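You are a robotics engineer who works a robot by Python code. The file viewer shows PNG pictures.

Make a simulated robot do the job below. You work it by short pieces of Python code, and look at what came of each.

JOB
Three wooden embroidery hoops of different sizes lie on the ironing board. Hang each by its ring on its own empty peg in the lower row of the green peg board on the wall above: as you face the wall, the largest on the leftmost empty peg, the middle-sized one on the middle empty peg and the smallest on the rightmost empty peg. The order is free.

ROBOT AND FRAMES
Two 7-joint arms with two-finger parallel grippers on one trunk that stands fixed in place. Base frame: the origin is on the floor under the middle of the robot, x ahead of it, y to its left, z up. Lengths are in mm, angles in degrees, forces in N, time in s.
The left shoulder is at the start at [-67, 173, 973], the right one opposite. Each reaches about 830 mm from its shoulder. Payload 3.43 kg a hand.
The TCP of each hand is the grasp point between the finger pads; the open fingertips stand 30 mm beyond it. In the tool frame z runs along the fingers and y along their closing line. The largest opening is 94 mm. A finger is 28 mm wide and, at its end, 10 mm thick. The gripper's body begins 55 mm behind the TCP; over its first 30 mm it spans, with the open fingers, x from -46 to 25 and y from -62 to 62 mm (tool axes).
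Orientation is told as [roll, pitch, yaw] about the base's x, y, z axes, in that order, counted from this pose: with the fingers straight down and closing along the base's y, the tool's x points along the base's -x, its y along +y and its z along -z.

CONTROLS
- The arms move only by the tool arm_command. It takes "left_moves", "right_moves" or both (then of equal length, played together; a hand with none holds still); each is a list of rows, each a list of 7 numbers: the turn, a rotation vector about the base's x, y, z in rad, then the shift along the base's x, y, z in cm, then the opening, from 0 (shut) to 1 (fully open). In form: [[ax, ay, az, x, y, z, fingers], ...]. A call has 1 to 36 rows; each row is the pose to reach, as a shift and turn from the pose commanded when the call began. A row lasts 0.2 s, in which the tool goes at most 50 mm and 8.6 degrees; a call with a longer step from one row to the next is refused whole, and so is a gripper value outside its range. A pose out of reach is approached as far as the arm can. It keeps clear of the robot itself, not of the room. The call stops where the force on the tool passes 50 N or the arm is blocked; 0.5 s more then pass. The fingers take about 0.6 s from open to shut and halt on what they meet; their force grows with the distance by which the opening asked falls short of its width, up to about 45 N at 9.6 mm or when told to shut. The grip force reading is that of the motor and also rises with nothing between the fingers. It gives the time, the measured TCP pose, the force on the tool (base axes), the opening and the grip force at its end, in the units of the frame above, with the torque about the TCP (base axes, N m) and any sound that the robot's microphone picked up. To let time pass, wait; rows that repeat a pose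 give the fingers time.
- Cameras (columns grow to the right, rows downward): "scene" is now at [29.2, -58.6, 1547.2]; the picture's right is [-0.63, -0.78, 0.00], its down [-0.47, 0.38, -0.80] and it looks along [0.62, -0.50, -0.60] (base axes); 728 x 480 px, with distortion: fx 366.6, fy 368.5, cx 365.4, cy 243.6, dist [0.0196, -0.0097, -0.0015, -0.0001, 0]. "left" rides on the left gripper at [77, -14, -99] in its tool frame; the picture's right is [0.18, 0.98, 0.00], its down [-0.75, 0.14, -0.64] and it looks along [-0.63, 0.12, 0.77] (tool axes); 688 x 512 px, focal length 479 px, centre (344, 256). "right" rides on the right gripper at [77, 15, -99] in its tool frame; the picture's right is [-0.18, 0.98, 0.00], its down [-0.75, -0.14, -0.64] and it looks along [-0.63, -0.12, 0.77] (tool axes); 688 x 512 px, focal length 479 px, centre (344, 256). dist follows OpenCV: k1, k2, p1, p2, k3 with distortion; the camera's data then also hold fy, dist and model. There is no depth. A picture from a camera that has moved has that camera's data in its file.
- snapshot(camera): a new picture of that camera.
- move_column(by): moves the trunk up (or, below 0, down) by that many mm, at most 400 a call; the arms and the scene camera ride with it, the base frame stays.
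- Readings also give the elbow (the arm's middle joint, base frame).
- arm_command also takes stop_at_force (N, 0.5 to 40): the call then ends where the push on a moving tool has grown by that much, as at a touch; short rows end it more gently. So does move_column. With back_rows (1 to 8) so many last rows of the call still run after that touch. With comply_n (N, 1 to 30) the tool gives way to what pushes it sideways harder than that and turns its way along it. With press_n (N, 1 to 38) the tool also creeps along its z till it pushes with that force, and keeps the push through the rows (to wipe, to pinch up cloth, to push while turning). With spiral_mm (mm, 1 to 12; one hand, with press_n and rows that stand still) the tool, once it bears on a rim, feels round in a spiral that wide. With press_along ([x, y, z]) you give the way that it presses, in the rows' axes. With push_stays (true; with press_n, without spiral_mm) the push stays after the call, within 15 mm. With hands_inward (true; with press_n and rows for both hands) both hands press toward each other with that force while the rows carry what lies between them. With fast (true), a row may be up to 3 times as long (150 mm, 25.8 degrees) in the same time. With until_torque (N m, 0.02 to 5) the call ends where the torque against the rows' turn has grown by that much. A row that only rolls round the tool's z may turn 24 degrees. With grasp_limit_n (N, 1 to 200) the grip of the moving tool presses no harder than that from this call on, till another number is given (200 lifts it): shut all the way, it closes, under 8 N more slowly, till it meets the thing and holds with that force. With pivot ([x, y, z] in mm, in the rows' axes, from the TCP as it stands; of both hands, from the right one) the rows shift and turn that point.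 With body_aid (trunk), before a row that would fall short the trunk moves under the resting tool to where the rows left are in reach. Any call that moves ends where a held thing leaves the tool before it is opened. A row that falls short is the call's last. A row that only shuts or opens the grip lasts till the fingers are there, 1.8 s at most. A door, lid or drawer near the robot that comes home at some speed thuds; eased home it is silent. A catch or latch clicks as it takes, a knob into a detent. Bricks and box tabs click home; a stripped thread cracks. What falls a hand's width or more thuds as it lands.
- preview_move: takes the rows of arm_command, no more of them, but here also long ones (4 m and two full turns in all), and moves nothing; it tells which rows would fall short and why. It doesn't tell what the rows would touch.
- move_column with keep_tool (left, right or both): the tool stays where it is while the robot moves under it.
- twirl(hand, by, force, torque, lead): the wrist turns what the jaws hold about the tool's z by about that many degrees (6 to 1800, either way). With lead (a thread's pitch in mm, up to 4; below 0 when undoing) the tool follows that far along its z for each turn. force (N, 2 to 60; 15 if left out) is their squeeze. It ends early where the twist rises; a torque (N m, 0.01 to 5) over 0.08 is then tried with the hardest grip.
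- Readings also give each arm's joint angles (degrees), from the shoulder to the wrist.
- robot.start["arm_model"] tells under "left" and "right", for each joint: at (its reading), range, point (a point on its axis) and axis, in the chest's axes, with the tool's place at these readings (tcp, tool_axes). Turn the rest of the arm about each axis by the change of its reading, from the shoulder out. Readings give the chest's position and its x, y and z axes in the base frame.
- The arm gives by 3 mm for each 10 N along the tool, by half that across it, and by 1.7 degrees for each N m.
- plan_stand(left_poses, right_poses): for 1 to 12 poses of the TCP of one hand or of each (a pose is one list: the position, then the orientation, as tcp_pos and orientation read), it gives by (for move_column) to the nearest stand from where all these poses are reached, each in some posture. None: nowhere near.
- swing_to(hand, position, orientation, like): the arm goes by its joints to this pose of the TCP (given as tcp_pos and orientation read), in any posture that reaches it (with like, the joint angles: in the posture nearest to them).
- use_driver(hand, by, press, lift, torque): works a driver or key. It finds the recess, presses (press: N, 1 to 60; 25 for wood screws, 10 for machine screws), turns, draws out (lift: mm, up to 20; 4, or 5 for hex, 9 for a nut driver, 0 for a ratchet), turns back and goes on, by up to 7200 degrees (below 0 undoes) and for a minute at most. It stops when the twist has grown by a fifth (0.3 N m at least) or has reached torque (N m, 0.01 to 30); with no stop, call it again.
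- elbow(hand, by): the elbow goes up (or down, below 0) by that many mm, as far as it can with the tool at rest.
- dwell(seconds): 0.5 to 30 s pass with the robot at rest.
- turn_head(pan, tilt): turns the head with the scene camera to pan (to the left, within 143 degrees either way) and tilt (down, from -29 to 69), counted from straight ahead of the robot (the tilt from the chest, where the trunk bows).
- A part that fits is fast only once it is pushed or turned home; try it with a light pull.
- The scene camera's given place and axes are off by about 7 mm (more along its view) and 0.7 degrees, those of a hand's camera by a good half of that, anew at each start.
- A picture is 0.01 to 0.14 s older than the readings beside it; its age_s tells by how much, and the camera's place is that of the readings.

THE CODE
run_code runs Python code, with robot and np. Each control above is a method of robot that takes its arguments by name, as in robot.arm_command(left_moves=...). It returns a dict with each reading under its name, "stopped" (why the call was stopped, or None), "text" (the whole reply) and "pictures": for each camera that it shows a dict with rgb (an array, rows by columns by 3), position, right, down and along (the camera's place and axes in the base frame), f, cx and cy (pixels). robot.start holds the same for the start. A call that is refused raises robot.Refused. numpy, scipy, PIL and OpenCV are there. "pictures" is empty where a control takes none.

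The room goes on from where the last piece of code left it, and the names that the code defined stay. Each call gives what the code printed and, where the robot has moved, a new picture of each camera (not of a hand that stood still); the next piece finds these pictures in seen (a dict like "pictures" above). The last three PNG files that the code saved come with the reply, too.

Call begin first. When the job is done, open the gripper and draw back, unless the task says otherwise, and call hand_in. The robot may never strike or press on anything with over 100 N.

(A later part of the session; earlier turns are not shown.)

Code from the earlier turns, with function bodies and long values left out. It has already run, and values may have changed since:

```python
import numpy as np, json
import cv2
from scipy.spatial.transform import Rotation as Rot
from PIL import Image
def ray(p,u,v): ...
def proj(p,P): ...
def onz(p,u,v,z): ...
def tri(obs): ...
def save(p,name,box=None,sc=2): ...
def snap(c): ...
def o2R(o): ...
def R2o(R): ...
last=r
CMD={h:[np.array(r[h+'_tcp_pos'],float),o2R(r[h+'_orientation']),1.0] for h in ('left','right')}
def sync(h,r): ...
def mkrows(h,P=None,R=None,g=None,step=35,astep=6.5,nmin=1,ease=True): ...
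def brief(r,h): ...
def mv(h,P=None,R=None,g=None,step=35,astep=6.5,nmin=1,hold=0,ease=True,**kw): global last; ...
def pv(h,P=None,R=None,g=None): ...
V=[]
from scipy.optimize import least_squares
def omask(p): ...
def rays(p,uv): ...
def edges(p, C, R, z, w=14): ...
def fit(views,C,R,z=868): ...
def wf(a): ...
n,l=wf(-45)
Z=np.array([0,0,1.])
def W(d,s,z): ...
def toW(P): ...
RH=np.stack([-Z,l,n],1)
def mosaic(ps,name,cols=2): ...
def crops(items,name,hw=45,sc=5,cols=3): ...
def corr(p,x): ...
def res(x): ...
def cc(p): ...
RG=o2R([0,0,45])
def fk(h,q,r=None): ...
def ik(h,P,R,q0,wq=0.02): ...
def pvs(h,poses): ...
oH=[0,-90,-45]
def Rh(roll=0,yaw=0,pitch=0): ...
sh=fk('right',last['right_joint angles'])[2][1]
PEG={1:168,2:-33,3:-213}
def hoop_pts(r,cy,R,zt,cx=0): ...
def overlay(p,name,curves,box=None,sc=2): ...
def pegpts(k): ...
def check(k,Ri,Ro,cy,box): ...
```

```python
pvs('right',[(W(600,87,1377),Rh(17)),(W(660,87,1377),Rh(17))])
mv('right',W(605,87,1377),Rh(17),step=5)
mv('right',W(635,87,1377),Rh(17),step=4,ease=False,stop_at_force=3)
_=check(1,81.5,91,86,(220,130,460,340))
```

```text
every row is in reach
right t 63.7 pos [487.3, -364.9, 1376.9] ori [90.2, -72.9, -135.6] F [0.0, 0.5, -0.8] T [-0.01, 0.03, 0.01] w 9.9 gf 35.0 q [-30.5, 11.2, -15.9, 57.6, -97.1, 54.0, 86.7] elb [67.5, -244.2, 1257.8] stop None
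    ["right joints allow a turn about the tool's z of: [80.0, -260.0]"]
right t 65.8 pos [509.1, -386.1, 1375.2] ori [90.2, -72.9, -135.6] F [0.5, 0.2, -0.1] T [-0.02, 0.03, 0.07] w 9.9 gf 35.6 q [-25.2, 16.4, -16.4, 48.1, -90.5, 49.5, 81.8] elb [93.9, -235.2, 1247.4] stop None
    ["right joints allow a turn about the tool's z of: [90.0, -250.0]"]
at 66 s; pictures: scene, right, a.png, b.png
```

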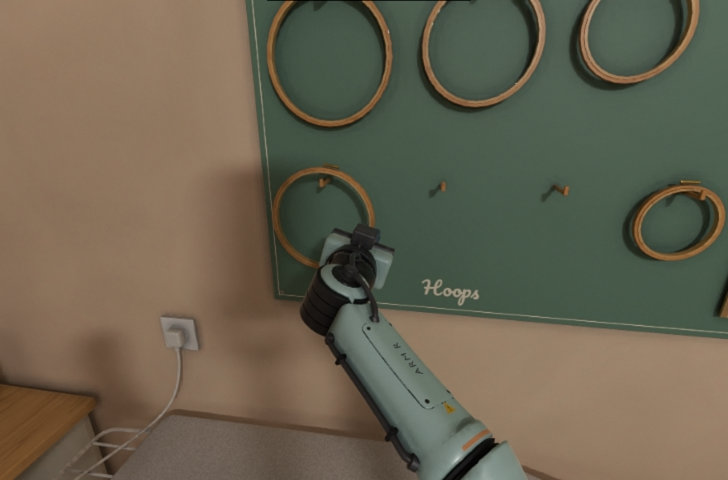

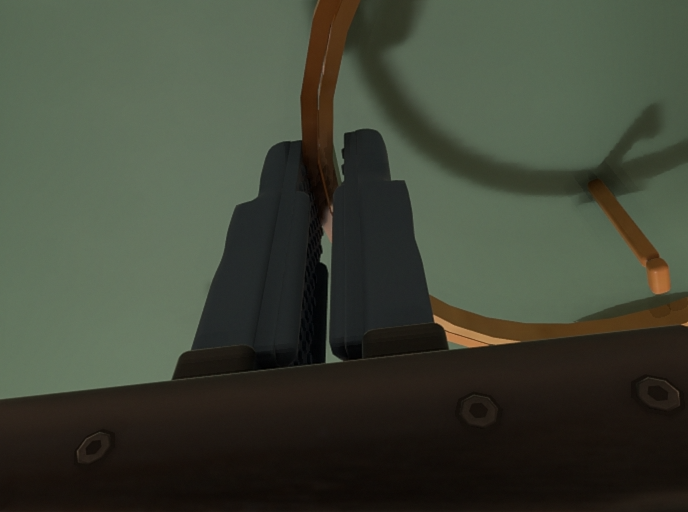

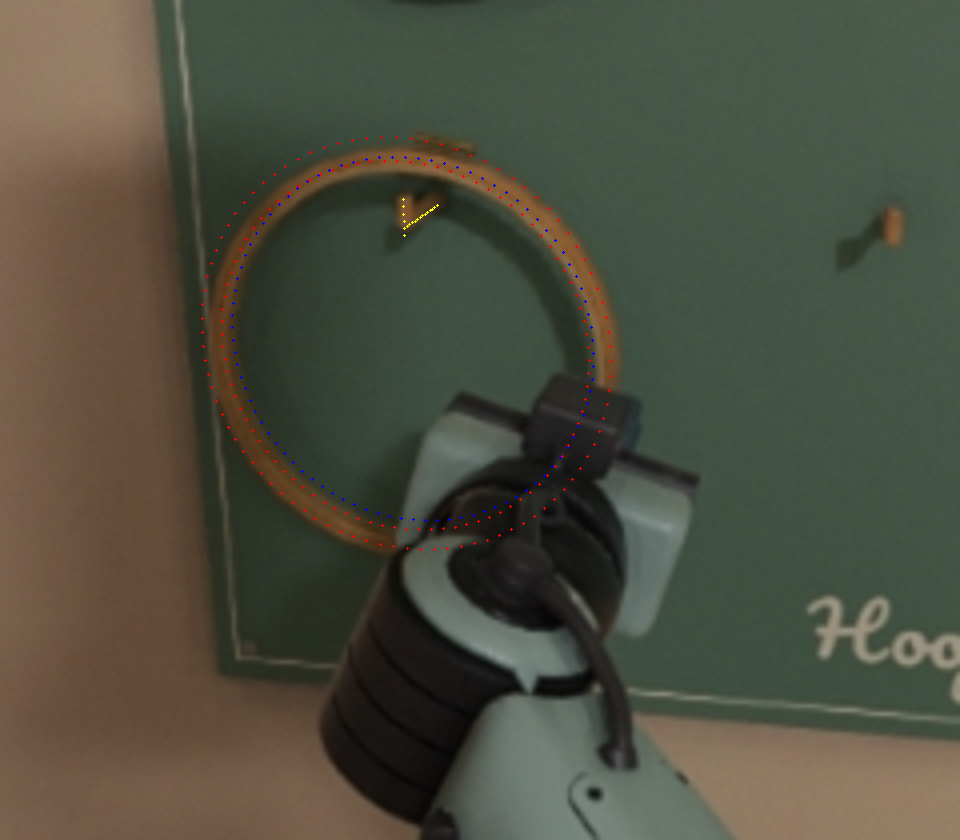

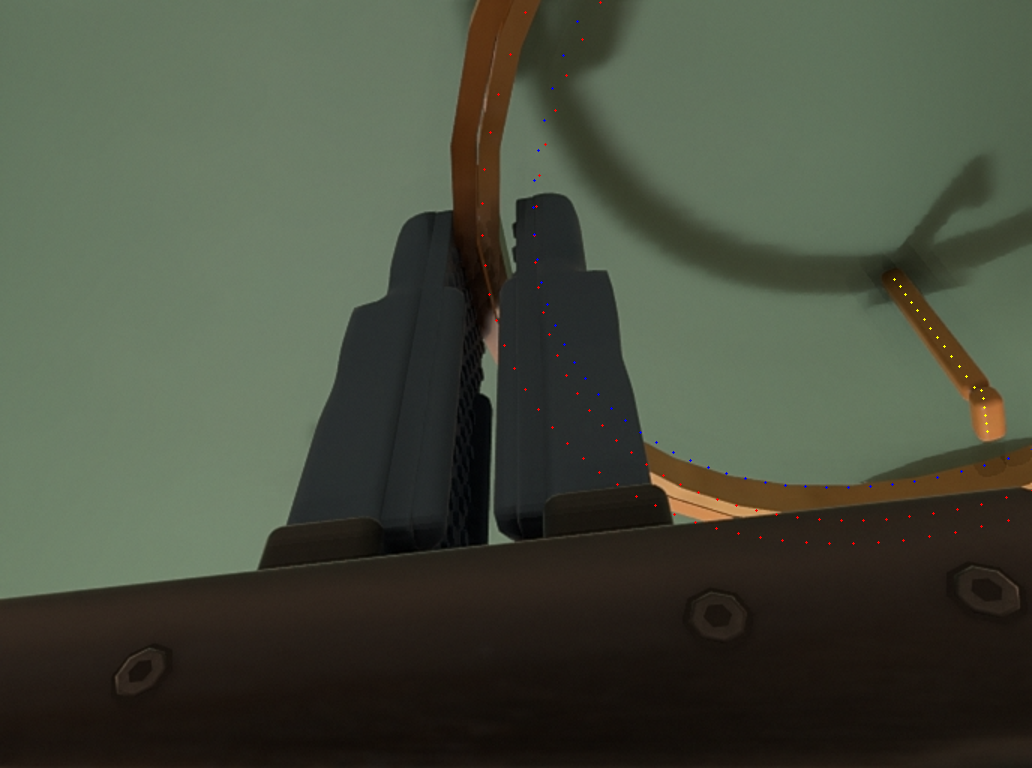

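```python
mv('right',W(661,87,1377),Rh(17),step=4,ease=False,stop_at_force=3)
if not last['stopped']:
    mv('right',W(661,85,1377),Rh(7),step=4,astep=1.5,ease=False,stop_at_force=2.5)
print(toW(last['right_tcp_pos']))
_=check(1,81.5,91,86,(220,130,460,340))
```

```text
right t 67.7 pos [527.4, -404.4, 1375.3] ori [90.3, -72.9, -135.6] F [0.8, -0.1, -0.4] T [-0.03, 0.02, -0.03] w 9.9 gf 35.3 q [-19.2, 22.0, -15.1, 37.3, -83.0, 46.4, 74.9] elb [124.3, -234.6, 1231.8] stop None
    ["right joints allow a turn about the tool's z of: [100.0, -240.0]"]
right t 69.6 pos [525.9, -406.6, 1378.1] ori [88.1, -82.9, -133.5] F [-0.7, 0.2, -1.2] T [0.0, 0.04, -0.02] w 9.9 gf 34.5 q [-18.7, 22.1, -14.6, 36.3, -81.9, 46.6, 63.5] elb [123.8, -232.5, 1229.4] stop None
    ["right joints allow a turn about the tool's z of: [110.0, -230.0]"]
[ 659.37707346   84.357839   1378.1       ]
at 70 s; pictures: scene, right, a.png, b.png
```

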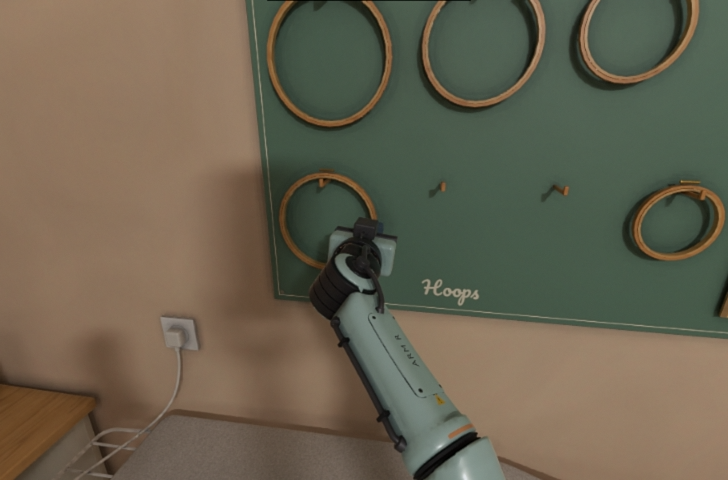

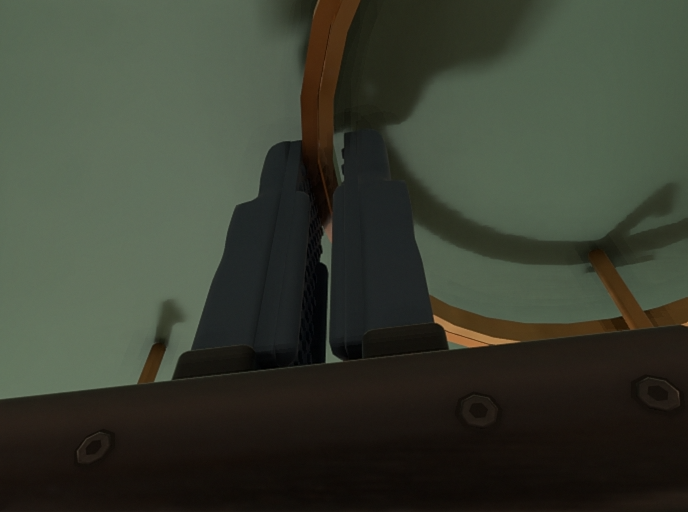

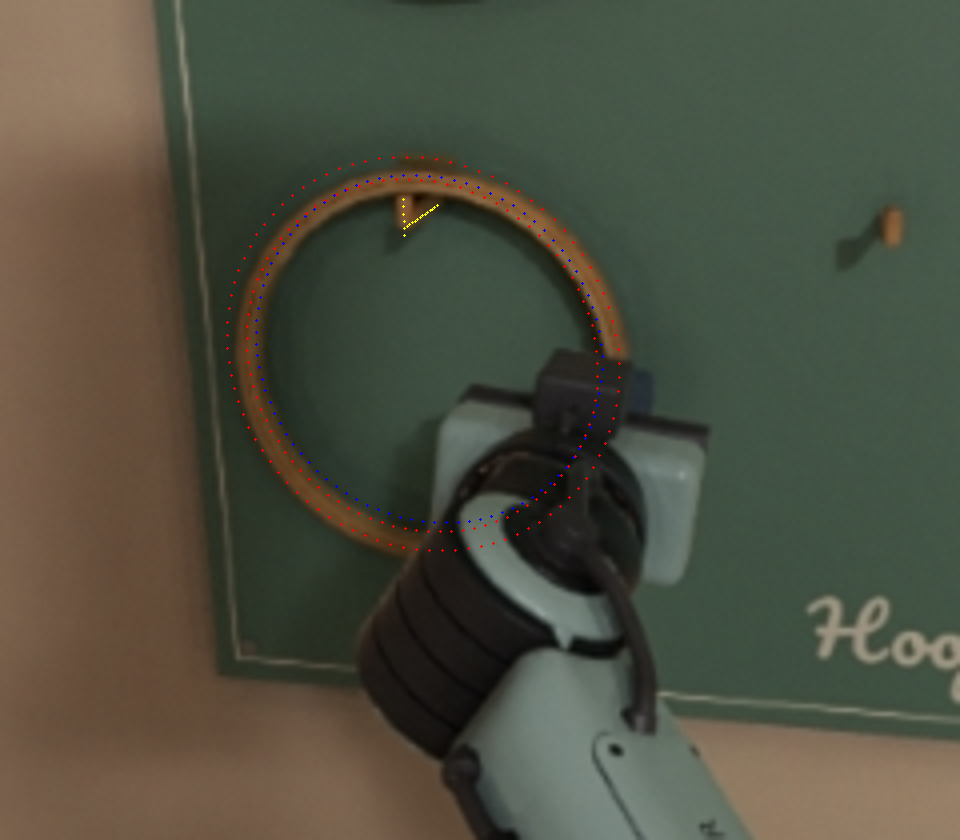

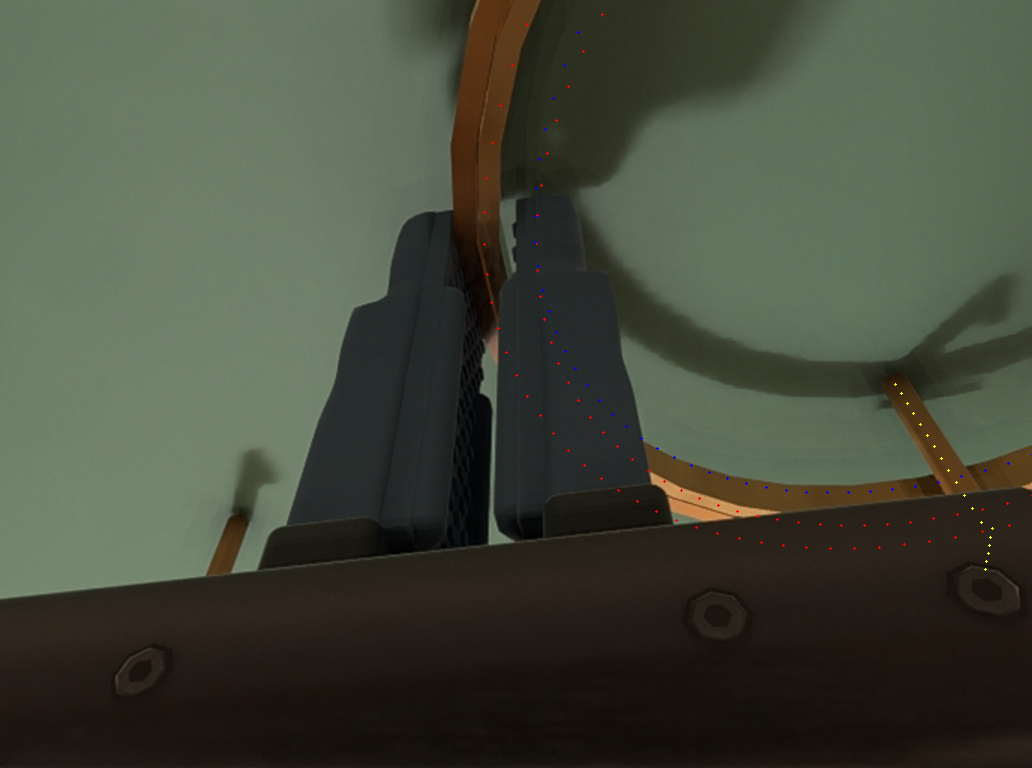

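```python
mv('right',W(661,85,1358),Rh(4),step=1.0,astep=1.5,ease=False,stop_at_force=2)
print(toW(last['right_tcp_pos']))
r=robot.dwell(seconds=1); brief(r,'right')
_=check(1,81.5,91,86,(220,130,460,340))
```

```text
!! off by 16.3 2.7
right t 71.4 pos [526.4, -406.2, 1374.2] ori [89.0, -83.3, -134.3] F [-0.1, 0.0, -0.5] T [-0.02, -0.02, 0.0] w 9.9 gf 34.5 q [-19.1, 21.4, -15.2, 38.5, -83.3, 46.2, 65.1] elb [122.5, -233.6, 1229.2] stop stopped in row 6 (right hand): the force on the tool changed by as much as was asked; the commanded pose now lies on the row's line, as far along as the tool got
    ["right joints allow a turn about the tool's z of: [100.0, -230.0]", "stopped in row 6 (right hand): the force on the tool changed by as much as was asked; the commanded pose now lies on the row's line, as far along as the tool got"]
[ 659.44778413   84.9942351  1374.2       ]
right t 72.4 pos [526.4, -406.2, 1374.2] ori [88.9, -83.4, -134.3] F [-0.9, -0.5, -0.1] T [0.03, -0.04, 0.0] w 9.9 gf 35.2 q [-19.1, 21.4, -15.2, 38.5, -83.3, 46.2, 65.0] elb [122.5, -233.6, 1229.2] stop None
at 72 s; pictures: scene, right, a.png, b.png
```

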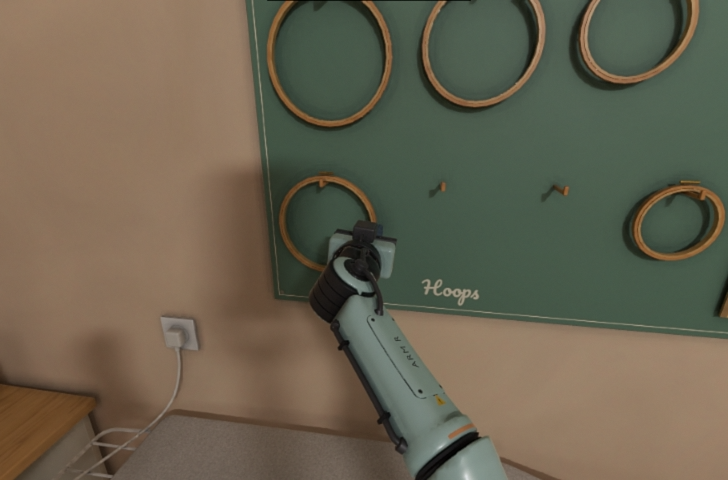

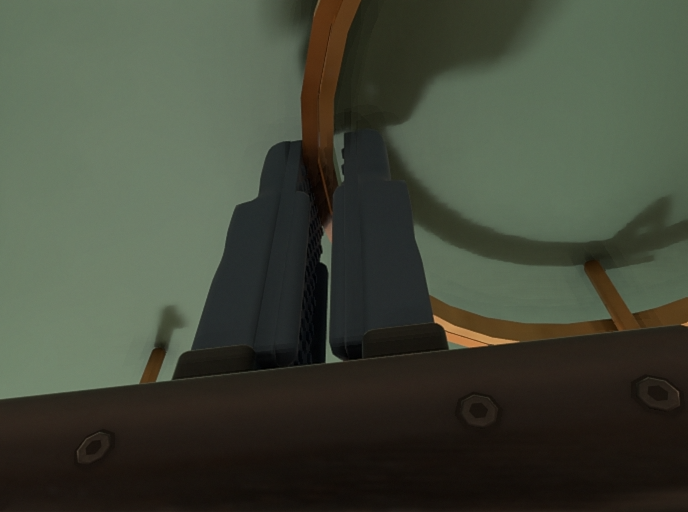

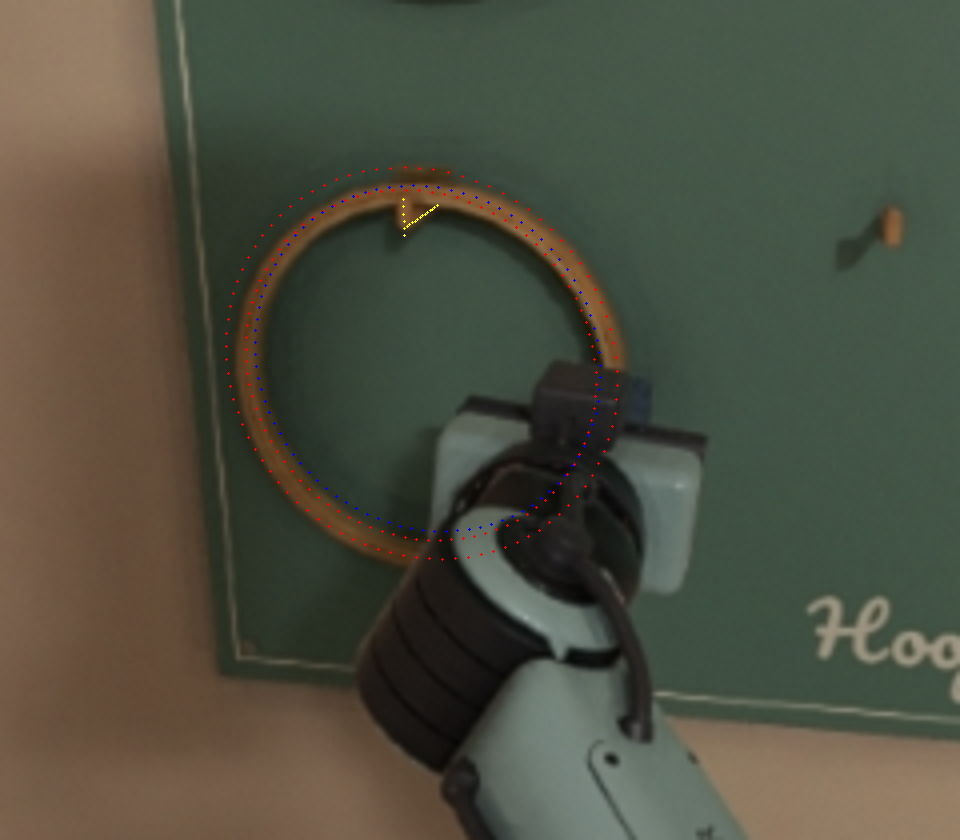

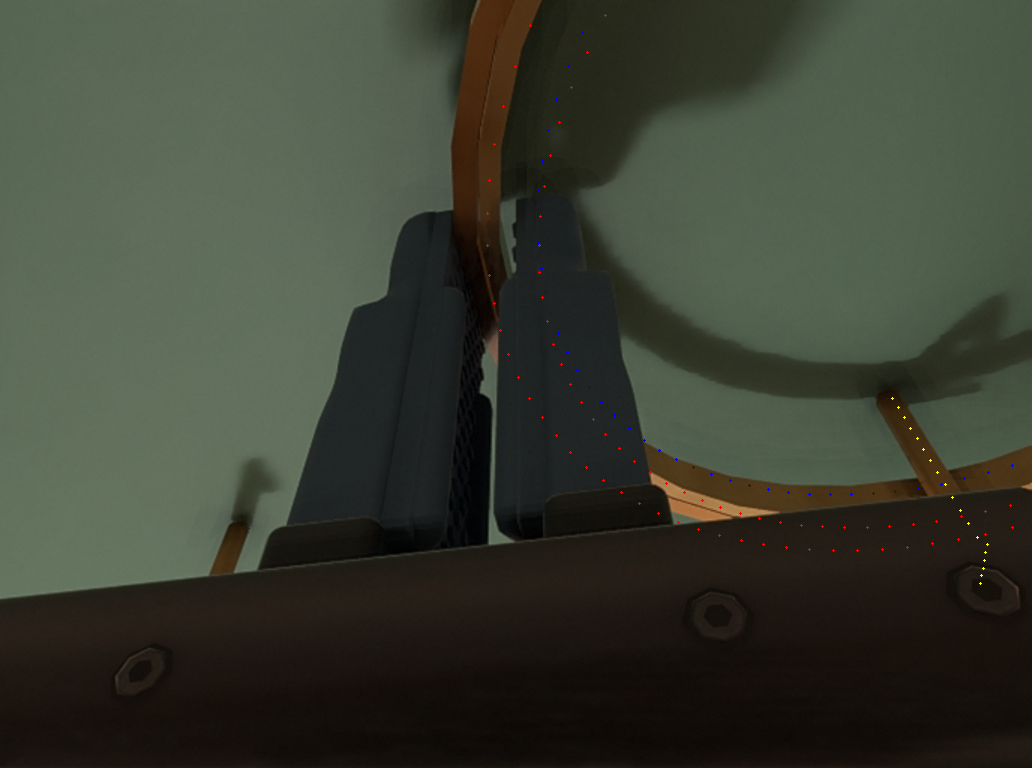

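```python
P=CMD['right'][0].copy()
mv('right',P-12*Z,step=1.0,ease=False,stop_at_force=3)
print(toW(last['right_tcp_pos']))
r=robot.dwell(seconds=1); brief(r,'right')
_=check(1,81.5,91,86,(220,130,460,340))
```

```text
!! off by 11.9 0.1
right t 73.5 pos [526.4, -406.2, 1374.1] ori [89.2, -83.4, -134.5] F [-0.7, -0.6, 0.3] T [0.01, -0.05, 0.03] w 9.9 gf 34.8 q [-19.1, 21.4, -15.2, 38.6, -83.4, 46.1, 65.2] elb [122.5, -233.6, 1229.2] stop stopped in row 3 (right hand): the force on the tool changed by as much as was asked; the commanded pose now lies on the row's line, as far along as the tool got
    ["right joints allow a turn about the tool's z of: [100.0, -230.0]", "stopped in row 3 (right hand): the force on the tool changed by as much as was asked; the commanded pose now lies on the row's line, as far along as the tool got"]
[ 659.44778413   84.9942351  1374.1       ]
right t 74.5 pos [526.1, -406.6, 1374.3] ori [89.2, -83.5, -134.5] F [0.2, 0.4, 0.5] T [-0.04, 0.0, 0.05] w 9.9 gf 35.1 q [-19.1, 21.2, -15.3, 38.8, -83.4, 46.0, 65.2] elb [116.5, -237.2, 1231.4] stop None
at 74 s; pictures: scene, a.png, b.png
```

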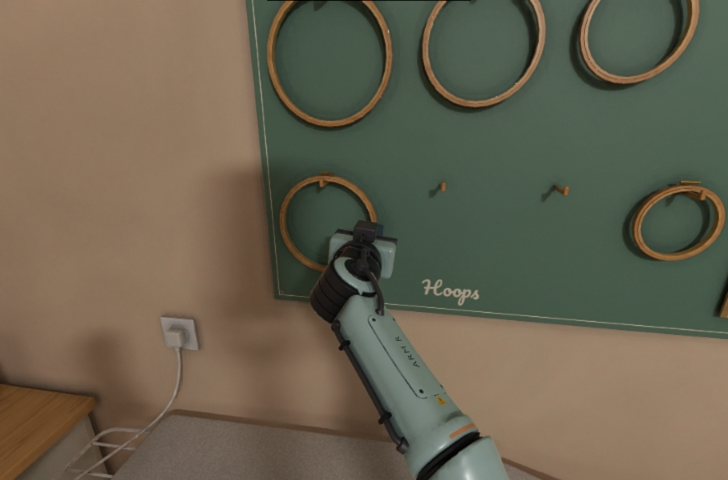

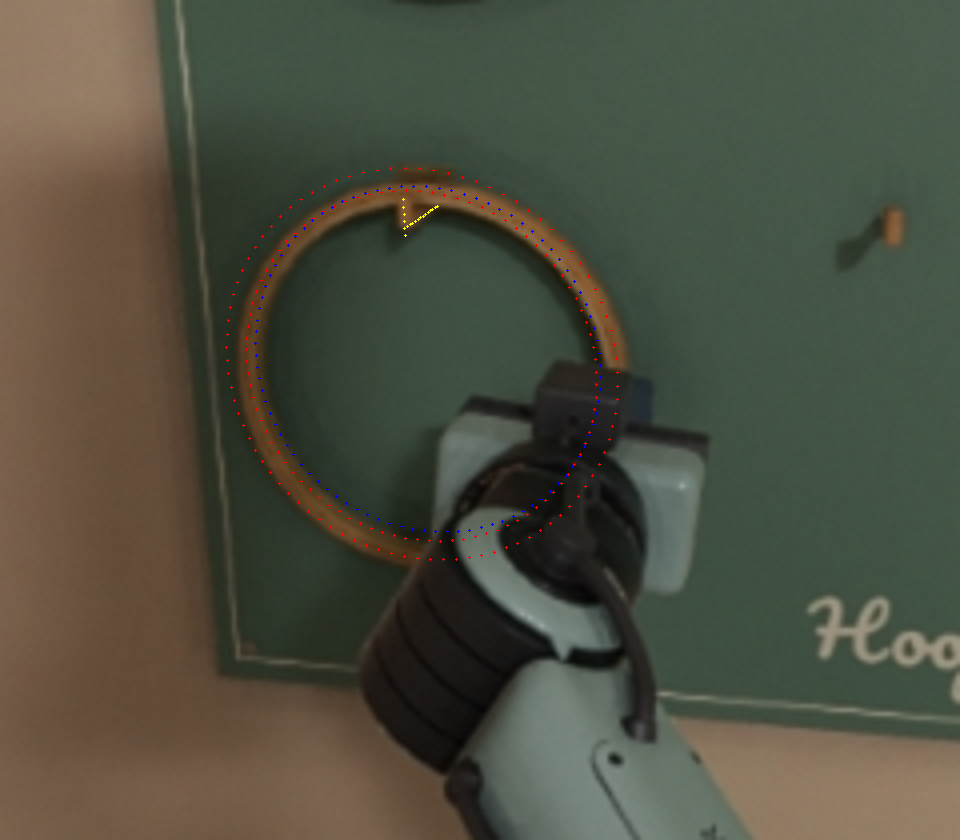

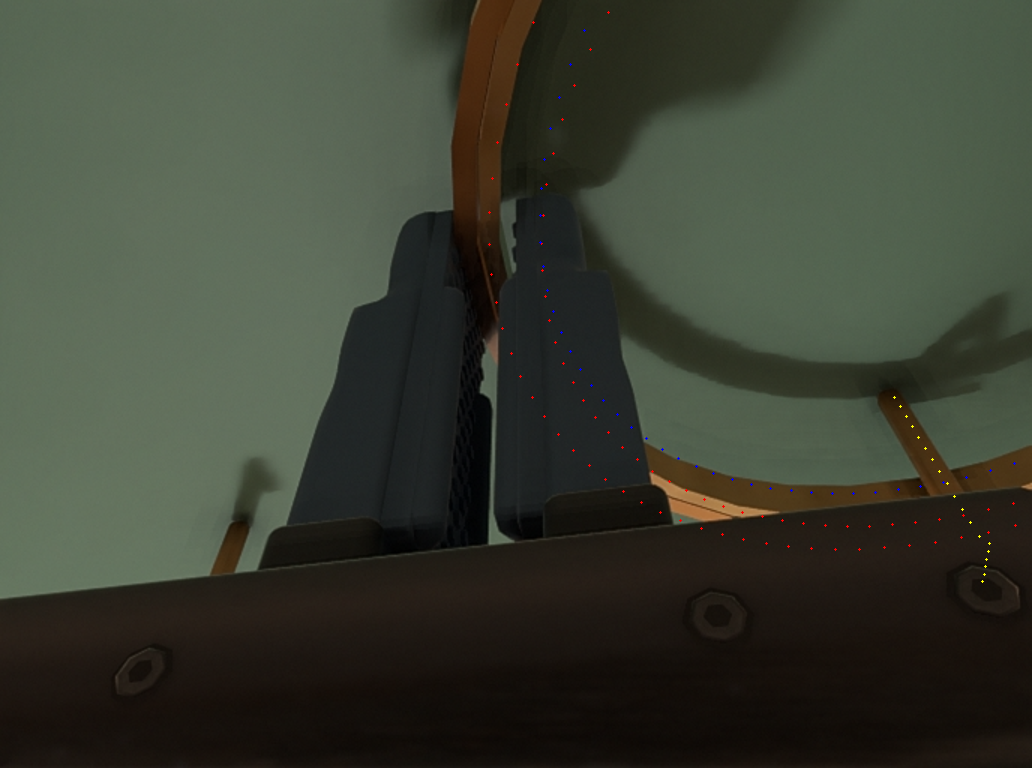

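```python
def release(h='right',gs=(0.16,0.22,0.3,0.38,0.45)):
    global last
    rows=[[0,0,0,0,0,0,g] for g in gs]
    last=robot.arm_command(**{h+'_moves':rows}); CMD[h][2]=gs[-1]; brief(last,h)
release()
r=robot.dwell(seconds=1.5)
save(snap('scene'),'a.png',(220,130,460,340),4)
```

```text
right t 76.0 pos [526.6, -407.3, 1373.9] ori [89.0, -83.6, -134.3] F [-0.2, 0.2, 0.7] T [0.01, 0.03, -0.01] w 42.1 gf 0.1 q [-19.1, 21.2, -15.3, 38.8, -83.3, 46.1, 65.2] elb [116.5, -237.2, 1231.4] stop None
    ["right joints allow a turn about the tool's z of: [100.0, -230.0]"]
at 78 s; pictures: scene, right, a.png
```

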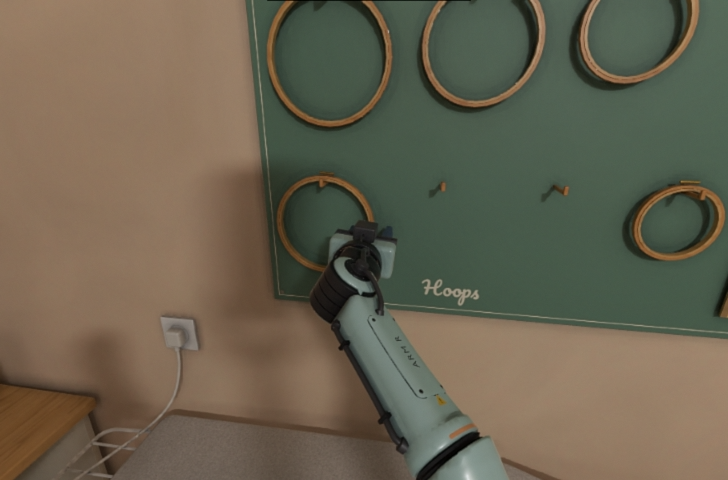

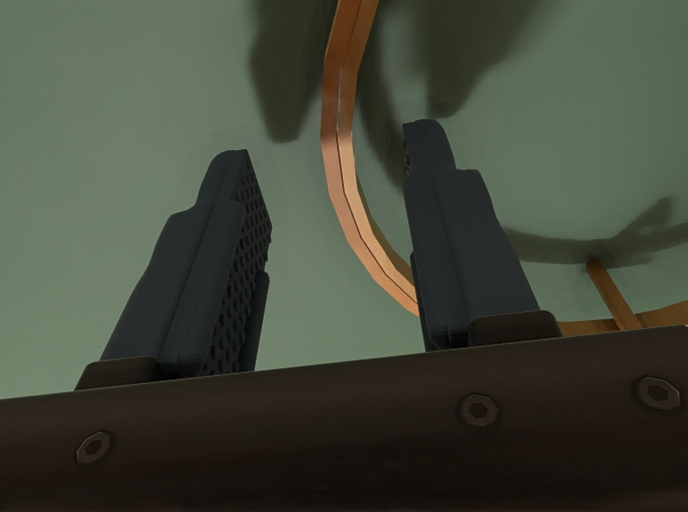

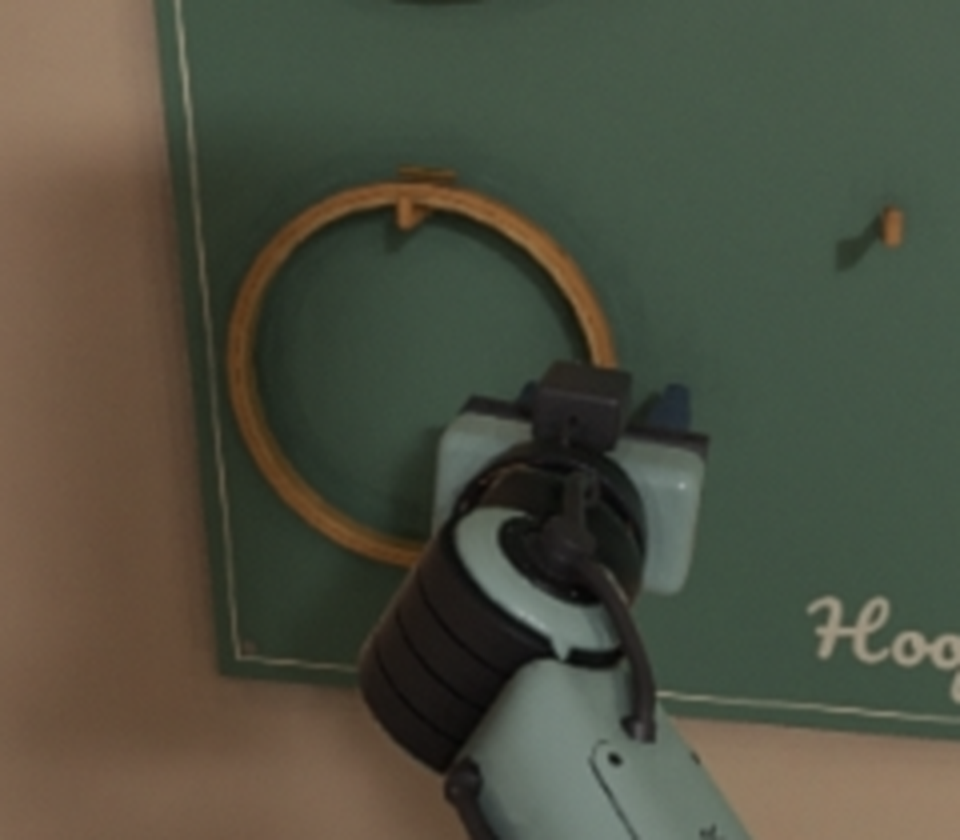

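```python
sync('right',r)
mv('right',CMD['right'][0]-50*n,step=8)
mv('right',W(520,40,1360),RH,step=20)
save(snap('scene'),'a.png',(220,130,460,340),4)
pvs('right',[(W(480,-130,1100),RG),(W(502,-96,970),RG),(W(502,-96,910),RG)])
```

```text
right t 79.7 pos [491.6, -371.9, 1372.1] ori [89.1, -83.6, -134.4] F [0.0, -0.2, 0.2] T [0.0, 0.02, -0.04] w 42.1 gf 0.0 q [-29.6, 11.4, -16.4, 57.5, -96.5, 52.9, 76.3] elb [67.9, -242.2, 1258.3] stop None
    ["right joints allow a turn about the tool's z of: [90.0, -250.0]"]
right t 81.9 pos [396.9, -339.0, 1357.4] ori [-142.0, -89.7, 96.9] F [0.1, -0.6, -0.4] T [-0.03, -0.03, -0.02] w 42.1 gf 0.0 q [-38.1, -7.1, -9.4, 86.8, -109.6, 68.2, 78.6] elb [-20.2, -290.8, 1269.1] stop None
    ["right joints allow a turn about the tool's z of: [90.0, -250.0]"]
every row is in reach
at 82 s; pictures: scene, right, a.png
```

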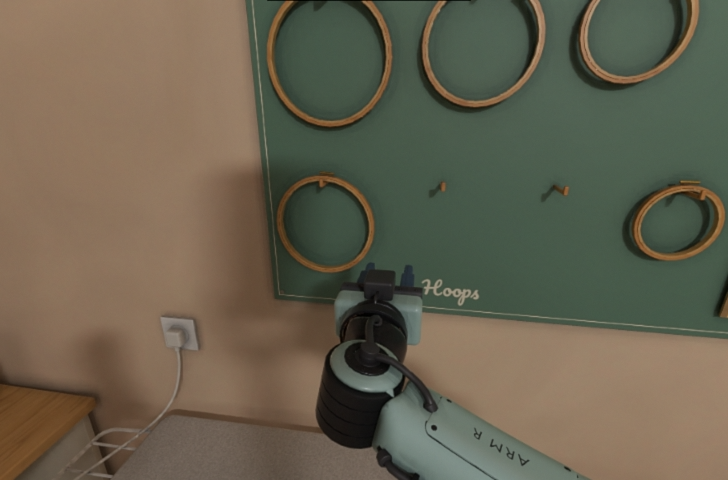

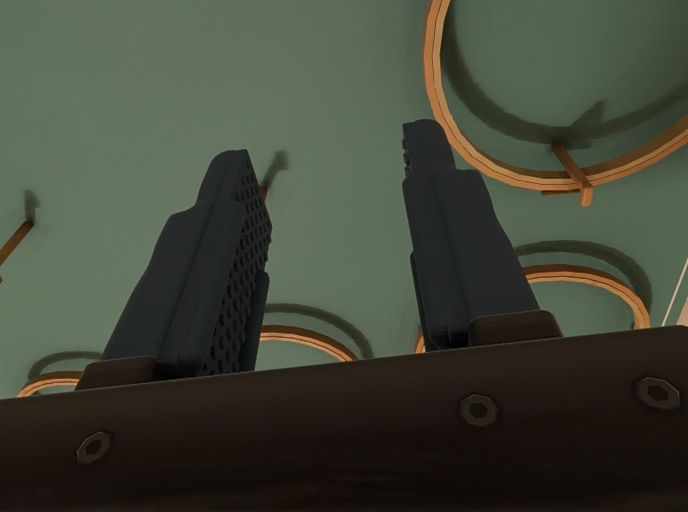

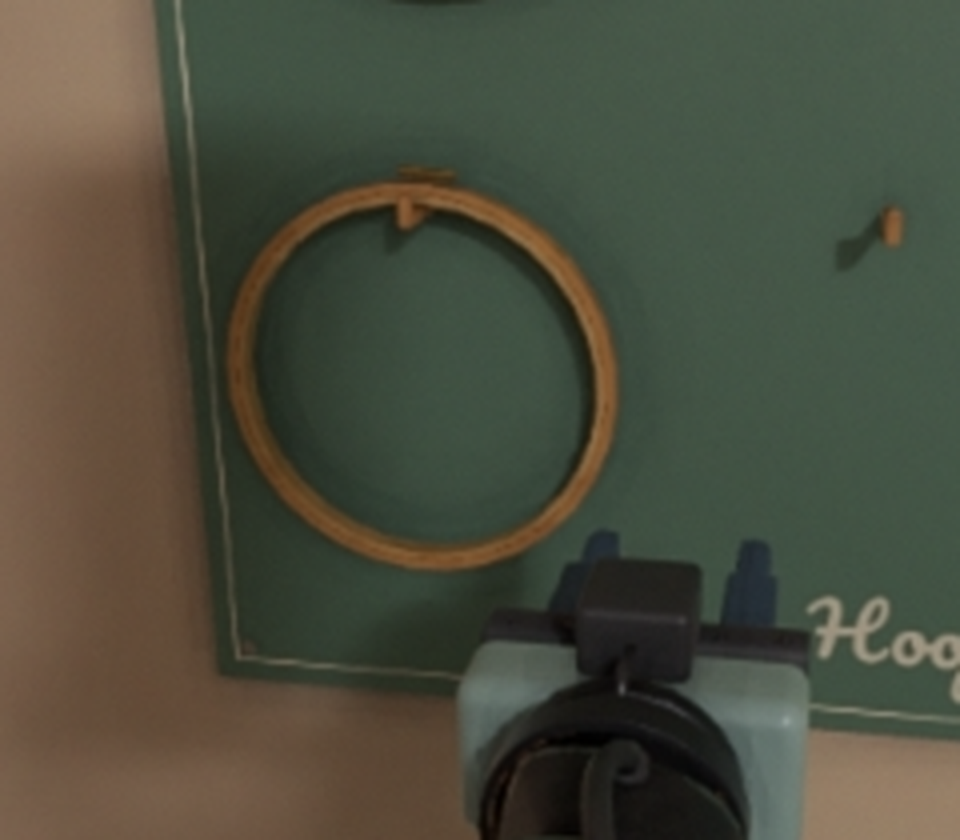

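```python
robot.turn_head(pan=-45,tilt=50)
mv('right',W(470,-120,1080),RG,g=0.5,step=28,astep=5.5); M1=snap('right')
mv('right',W(501,-96,970),RG,step=25); M2=snap('right')
def fitz(views,C,R,ztop=891):
    E=[(p,*edges(p,C,R,ztop)) for p in views]; E=[e for e in E if len(e[1])>8]
    def res(x):
        out=[]
        for p,I,O in E:
            for pts,f,Rr in ((I,np.maximum,x[2]),(O,np.minimum,x[3])):
                o,d=rays(p,pts); rs=[]
                for zz in (ztop,ztop-10):
                    Q=o+d*((zz-o[2])/d[:,2])[:,None]; rs.append(np.hypot(Q[:,0]-x[0],Q[:,1]-x[1]))
                out.append(f(*rs)-Rr)
        return np.concatenate(out)
    s=least_squares(res,[C[0],C[1],R-5,R+5],loss='soft_l1',f_scale=0.7)
    print([len(e[1]) for e in E],toW([*s.x[:2],ztop]).round(1),s.x[2:].round(1),np.median(abs(s.fun)).round(2)); return s.x
fitz([V[4],V[5]],[384,-225],86)
fitz([M1,M2],[237,-374],71); fitz([M1],[237,-374],71); fitz([V[3]],[237,-374],71)
save(M1,'a.png',sc=1)
```

```text
right t 88.4 pos [248.6, -415.1, 1078.7] ori [0.0, 0.1, 44.9] F [-1.2, 0.5, -1.0] T [0.03, 0.01, 0.0] w 46.9 gf 0.1 q [-66.2, -22.9, -58.7, 85.2, -40.8, 97.1, -47.1] elb [-45.7, -382.6, 1222.1] stop None
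    ["right joints allow a turn about the tool's z of: [230.0, -140.0]"]
right t 90.4 pos [285.6, -420.7, 968.2] ori [0.0, 0.2, 44.9] F [-0.6, 0.8, 0.6] T [0.0, 0.02, -0.02] w 46.9 gf 0.0 q [-82.4, -23.4, -83.9, 93.8, -43.3, 79.5, -45.1] elb [-8.9, -395.7, 1202.0] stop None
    ["right joints allow a turn about the tool's z of: [230.0, -140.0]"]
[46, 21] [433.2 114.8 891. ] [82.8 91.8] 0.53
[48, 28] [431.1 -96.8 891. ] [67.6 76.7] 0.71
[48] [430.9 -97.2 891. ] [67.3 76.3] 0.19
[62] [433.5 -95.6 891. ] [67.3 76.4] 0.28
at 90 s; pictures: scene, right, a.png
```

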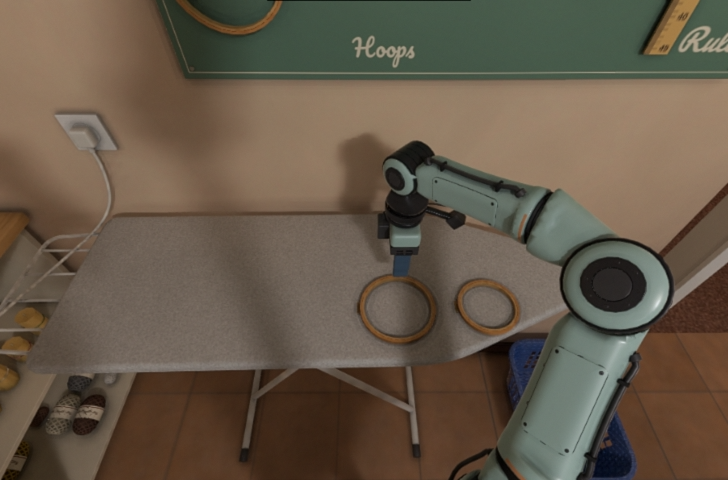

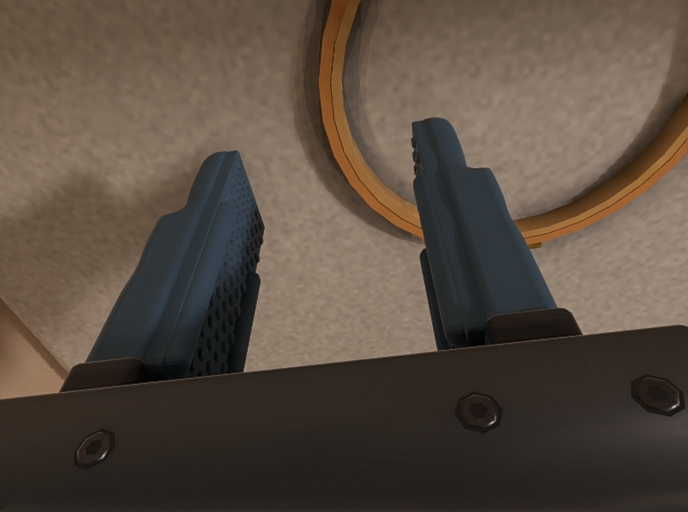

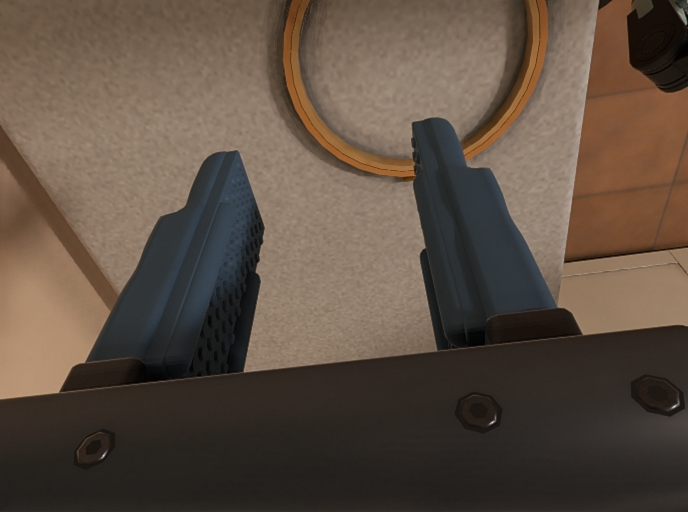

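```python
mv('right',W(497,-98,925),RG,step=15)
mv('right',W(497,-98,906),RG,step=2,ease=False,stop_at_force=3)
print(toW(last['right_tcp_pos']))
```

```text
right t 91.9 pos [281.8, -419.9, 923.6] ori [0.0, 0.1, 45.1] F [0.0, 0.2, -0.1] T [0.02, -0.01, 0.03] w 46.9 gf 0.0 q [-83.8, -25.6, -88.2, 99.5, -46.5, 73.1, -42.7] elb [-12.0, -407.1, 1190.0] stop None
    ["right joints allow a turn about the tool's z of: [230.0, -140.0]"]
!! off by 2.6 0.1
right t 94.5 pos [282.9, -420.3, 908.5] ori [0.0, 0.1, 45.1] F [0.7, -1.4, -0.4] T [-0.02, 0.01, 0.02] w 46.9 gf 0.0 q [-85.2, -26.5, -90.4, 100.8, -47.8, 71.4, -41.8] elb [-10.5, -409.7, 1186.8] stop stopped in row 10 (right hand): the force on the tool changed by as much as was asked; the commanded pose now lies on the row's line, as far along as the tool got
    ["right joints allow a turn about the tool's z of: [230.0, -140.0]", "stopped in row 10 (right hand): the force on the tool changed by as much as was asked; the commanded pose now lies on the row's line, as far along as the tool got"]
[497.23748853 -97.15647174 908.5       ]
at 95 s; pictures: scene, right
```

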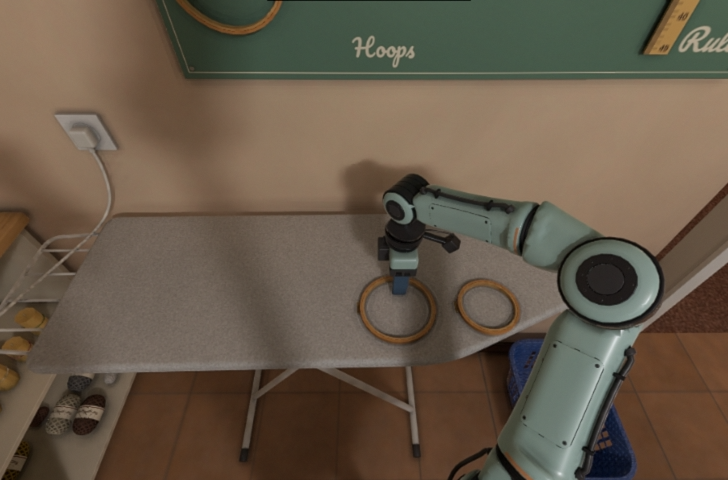

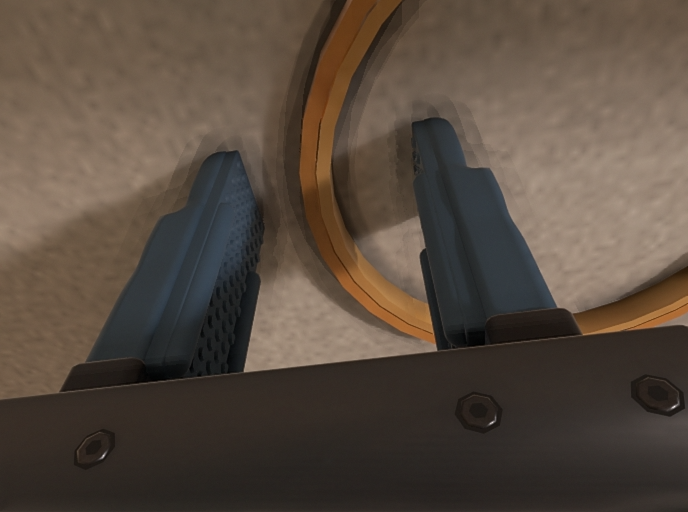

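```python
mv('right',CMD['right'][0]+1.0*Z+0.7*n)
mv('right',g=0.0,hold=1,grasp_limit_n=35)
G2=snap('right'); save(G2,'a.png',sc=1)
mv('right',CMD['right'][0]+50*Z,step=10,hold=1)
pvs('right',[(W(490,-100,1100),RG),(W(520,-100,1380),RH),(W(600,-102,1412),RH),(W(662,-102,1412),RH),(W(662,-102,1380),RH)])
```

```text
right t 95.1 pos [283.4, -420.3, 910.6] ori [0.0, 0.1, 45.1] F [-0.3, 0.1, 0.6] T [-0.02, 0.01, -0.01] w 46.9 gf 0.0 q [-85.4, -26.5, -90.5, 100.5, -47.8, 71.6, -41.9] elb [-10.3, -412.3, 1186.9] stop None
    ["right joints allow a turn about the tool's z of: [230.0, -140.0]"]
right t 96.7 pos [283.5, -420.2, 911.0] ori [0.0, 0.1, 45.1] F [0.4, -0.5, -0.1] T [-0.01, -0.01, 0.0] w 9.9 gf 34.0 q [-85.4, -26.5, -90.5, 100.5, -47.8, 71.6, -41.9] elb [-10.3, -412.3, 1186.9] stop None
    ["right joints allow a turn about the tool's z of: [230.0, -140.0]"]
right t 98.9 pos [282.5, -421.3, 959.7] ori [-0.2, 0.0, 45.0] F [0.6, 0.1, 0.3] T [0.02, 0.02, 0.01] w 0.0 gf 22.5 q [-80.8, -23.4, -83.7, 95.6, -43.4, 77.6, -45.2] elb [-12.6, -394.2, 1202.7] stop None
    ["right joints allow a turn about the tool's z of: [230.0, -140.0]"]
every row is in reach
at 99 s; pictures: scene, right, a.png
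```

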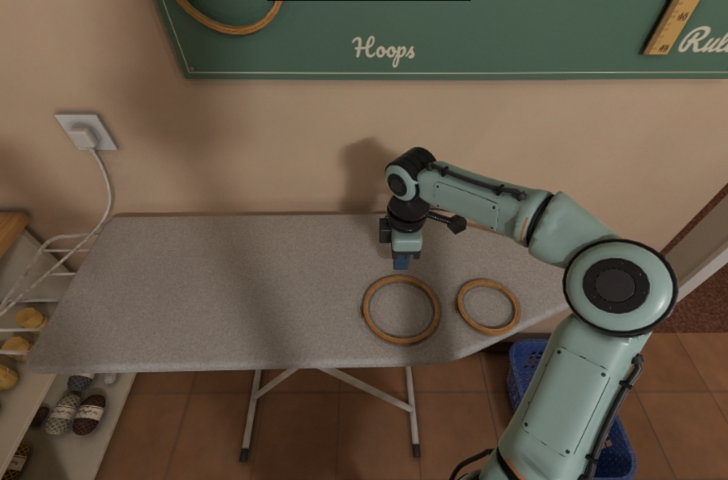

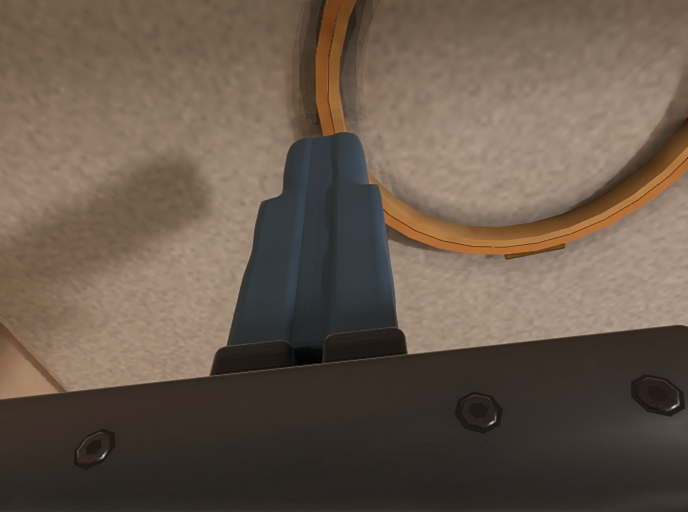

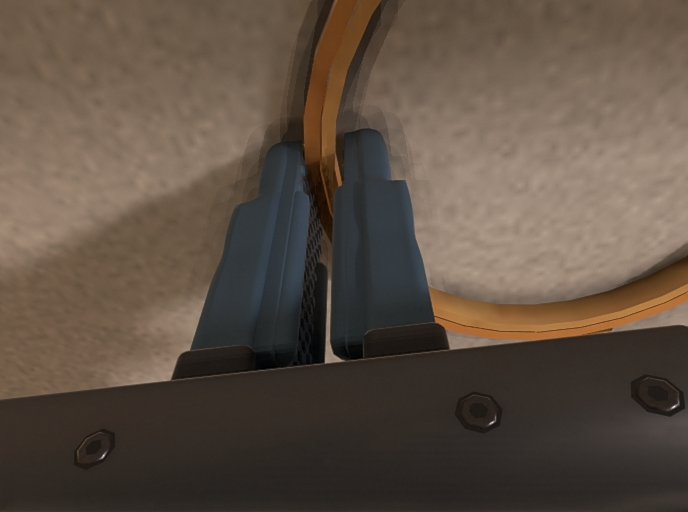

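```python
mv('right',g=0.5,hold=2)
M3=snap('right'); x=fitz([M3],[233,-378],71); print(toW(last['right_tcp_pos']))
fitz([M2],[237,-374],71)
```

```text
right t 100.1 pos [282.5, -421.2, 959.7] ori [-0.2, 0.0, 45.0] F [0.4, 1.1, -0.7] T [0.0, -0.01, -0.03] w 46.5 gf 0.0 q [-80.8, -23.4, -83.7, 95.6, -43.4, 77.6, -45.2] elb [-12.6, -394.2, 1202.7] stop None
    ["right joints allow a turn about the tool's z of: [230.0, -140.0]"]
[27] [ 430.3 -100.8  891. ] [68.1 77. ] 0.19
[497.59104192 -98.07571055 959.7       ]
[28] [432.  -94.7 891. ] [68.1 76.9] 0.14
at 100 s; pictures: scene, right
```

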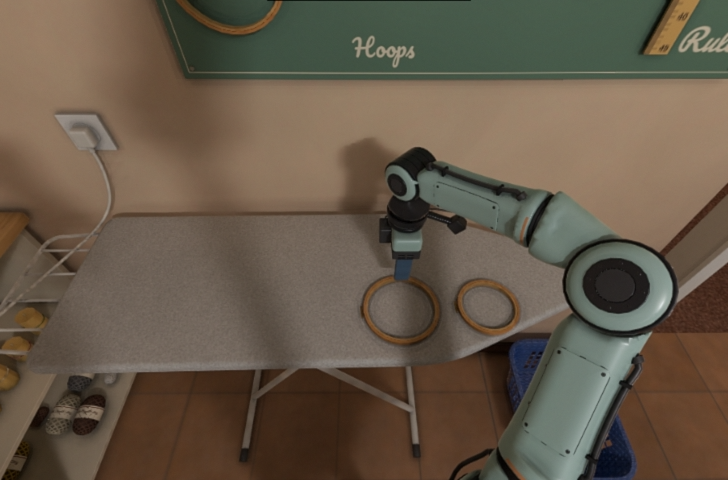

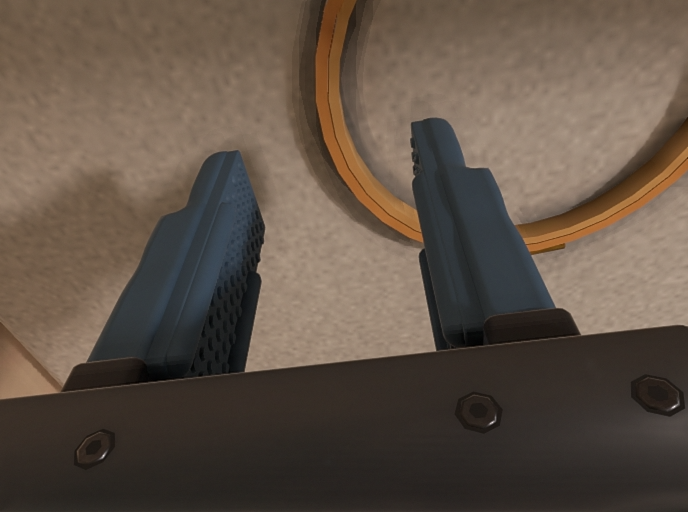

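```python
sync('right',last)
mv('right',W(496.5,-103.5,922),RG,step=15)
mv('right',W(496.5,-103.5,904),RG,step=1.5,ease=False,stop_at_force=4)
print(toW(last['right_tcp_pos'])); sync('right',last)
mv('right',g=0.0,hold=1,grasp_limit_n=35)
G2=snap('right'); save(G2,'a.png',sc=1)
mv('right',CMD['right'][0]+15*Z,step=3,hold=4)
```

```text
right t 101.6 pos [277.6, -425.3, 921.4] ori [0.4, 0.1, 45.1] F [-0.1, 0.3, 0.2] T [-0.02, -0.01, -0.02] w 46.5 gf 0.0 q [-83.0, -25.7, -88.4, 99.4, -46.1, 73.0, -43.8] elb [-13.8, -406.7, 1192.5] stop None
    ["right joints allow a turn about the tool's z of: [230.0, -140.0]"]
!! off by 5.8 0.3
right t 104.4 pos [278.3, -424.8, 909.8] ori [0.3, 0.0, 44.9] F [-0.3, 0.3, 0.2] T [0.0, -0.01, -0.02] w 46.5 gf 0.2 q [-83.8, -26.4, -90.0, 100.8, -47.2, 71.3, -43.0] elb [-9.6, -409.7, 1188.0] stop stopped in row 11 (right hand): the force on the tool changed by as much as was asked; the commanded pose now lies on the row's line, as far along as the tool got
    ["right joints allow a turn about the tool's z of: [230.0, -140.0]", "stopped in row 11 (right hand): the force on the tool changed by as much as was asked; the commanded pose now lies on the row's line, as far along as the tool got"]
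[ 497.16677785 -103.59114344  909.8       ]
right t 106.1 pos [278.5, -424.9, 909.8] ori [0.2, -0.1, 44.9] F [0.9, -0.1, 0.3] T [-0.03, -0.02, -0.01] w 7.9 gf 33.6 q [-83.7, -26.3, -89.9, 100.8, -47.2, 71.2, -42.9] elb [-9.6, -409.7, 1188.0] stop None
    ["right joints allow a turn about the tool's z of: [230.0, -140.0]"]
right t 108.4 pos [278.7, -424.4, 923.2] ori [0.2, 0.0, 44.9] F [-0.1, -0.9, -0.3] T [0.0, 0.0, 0.02] w 7.9 gf 33.9 q [-82.6, -25.4, -88.1, 99.6, -45.9, 72.9, -43.7] elb [-14.1, -404.5, 1193.6] stop None
    ["right joints allow a turn about the tool's z of: [230.0, -140.0]"]
at 108 s; pictures: scene, right, a.png
```

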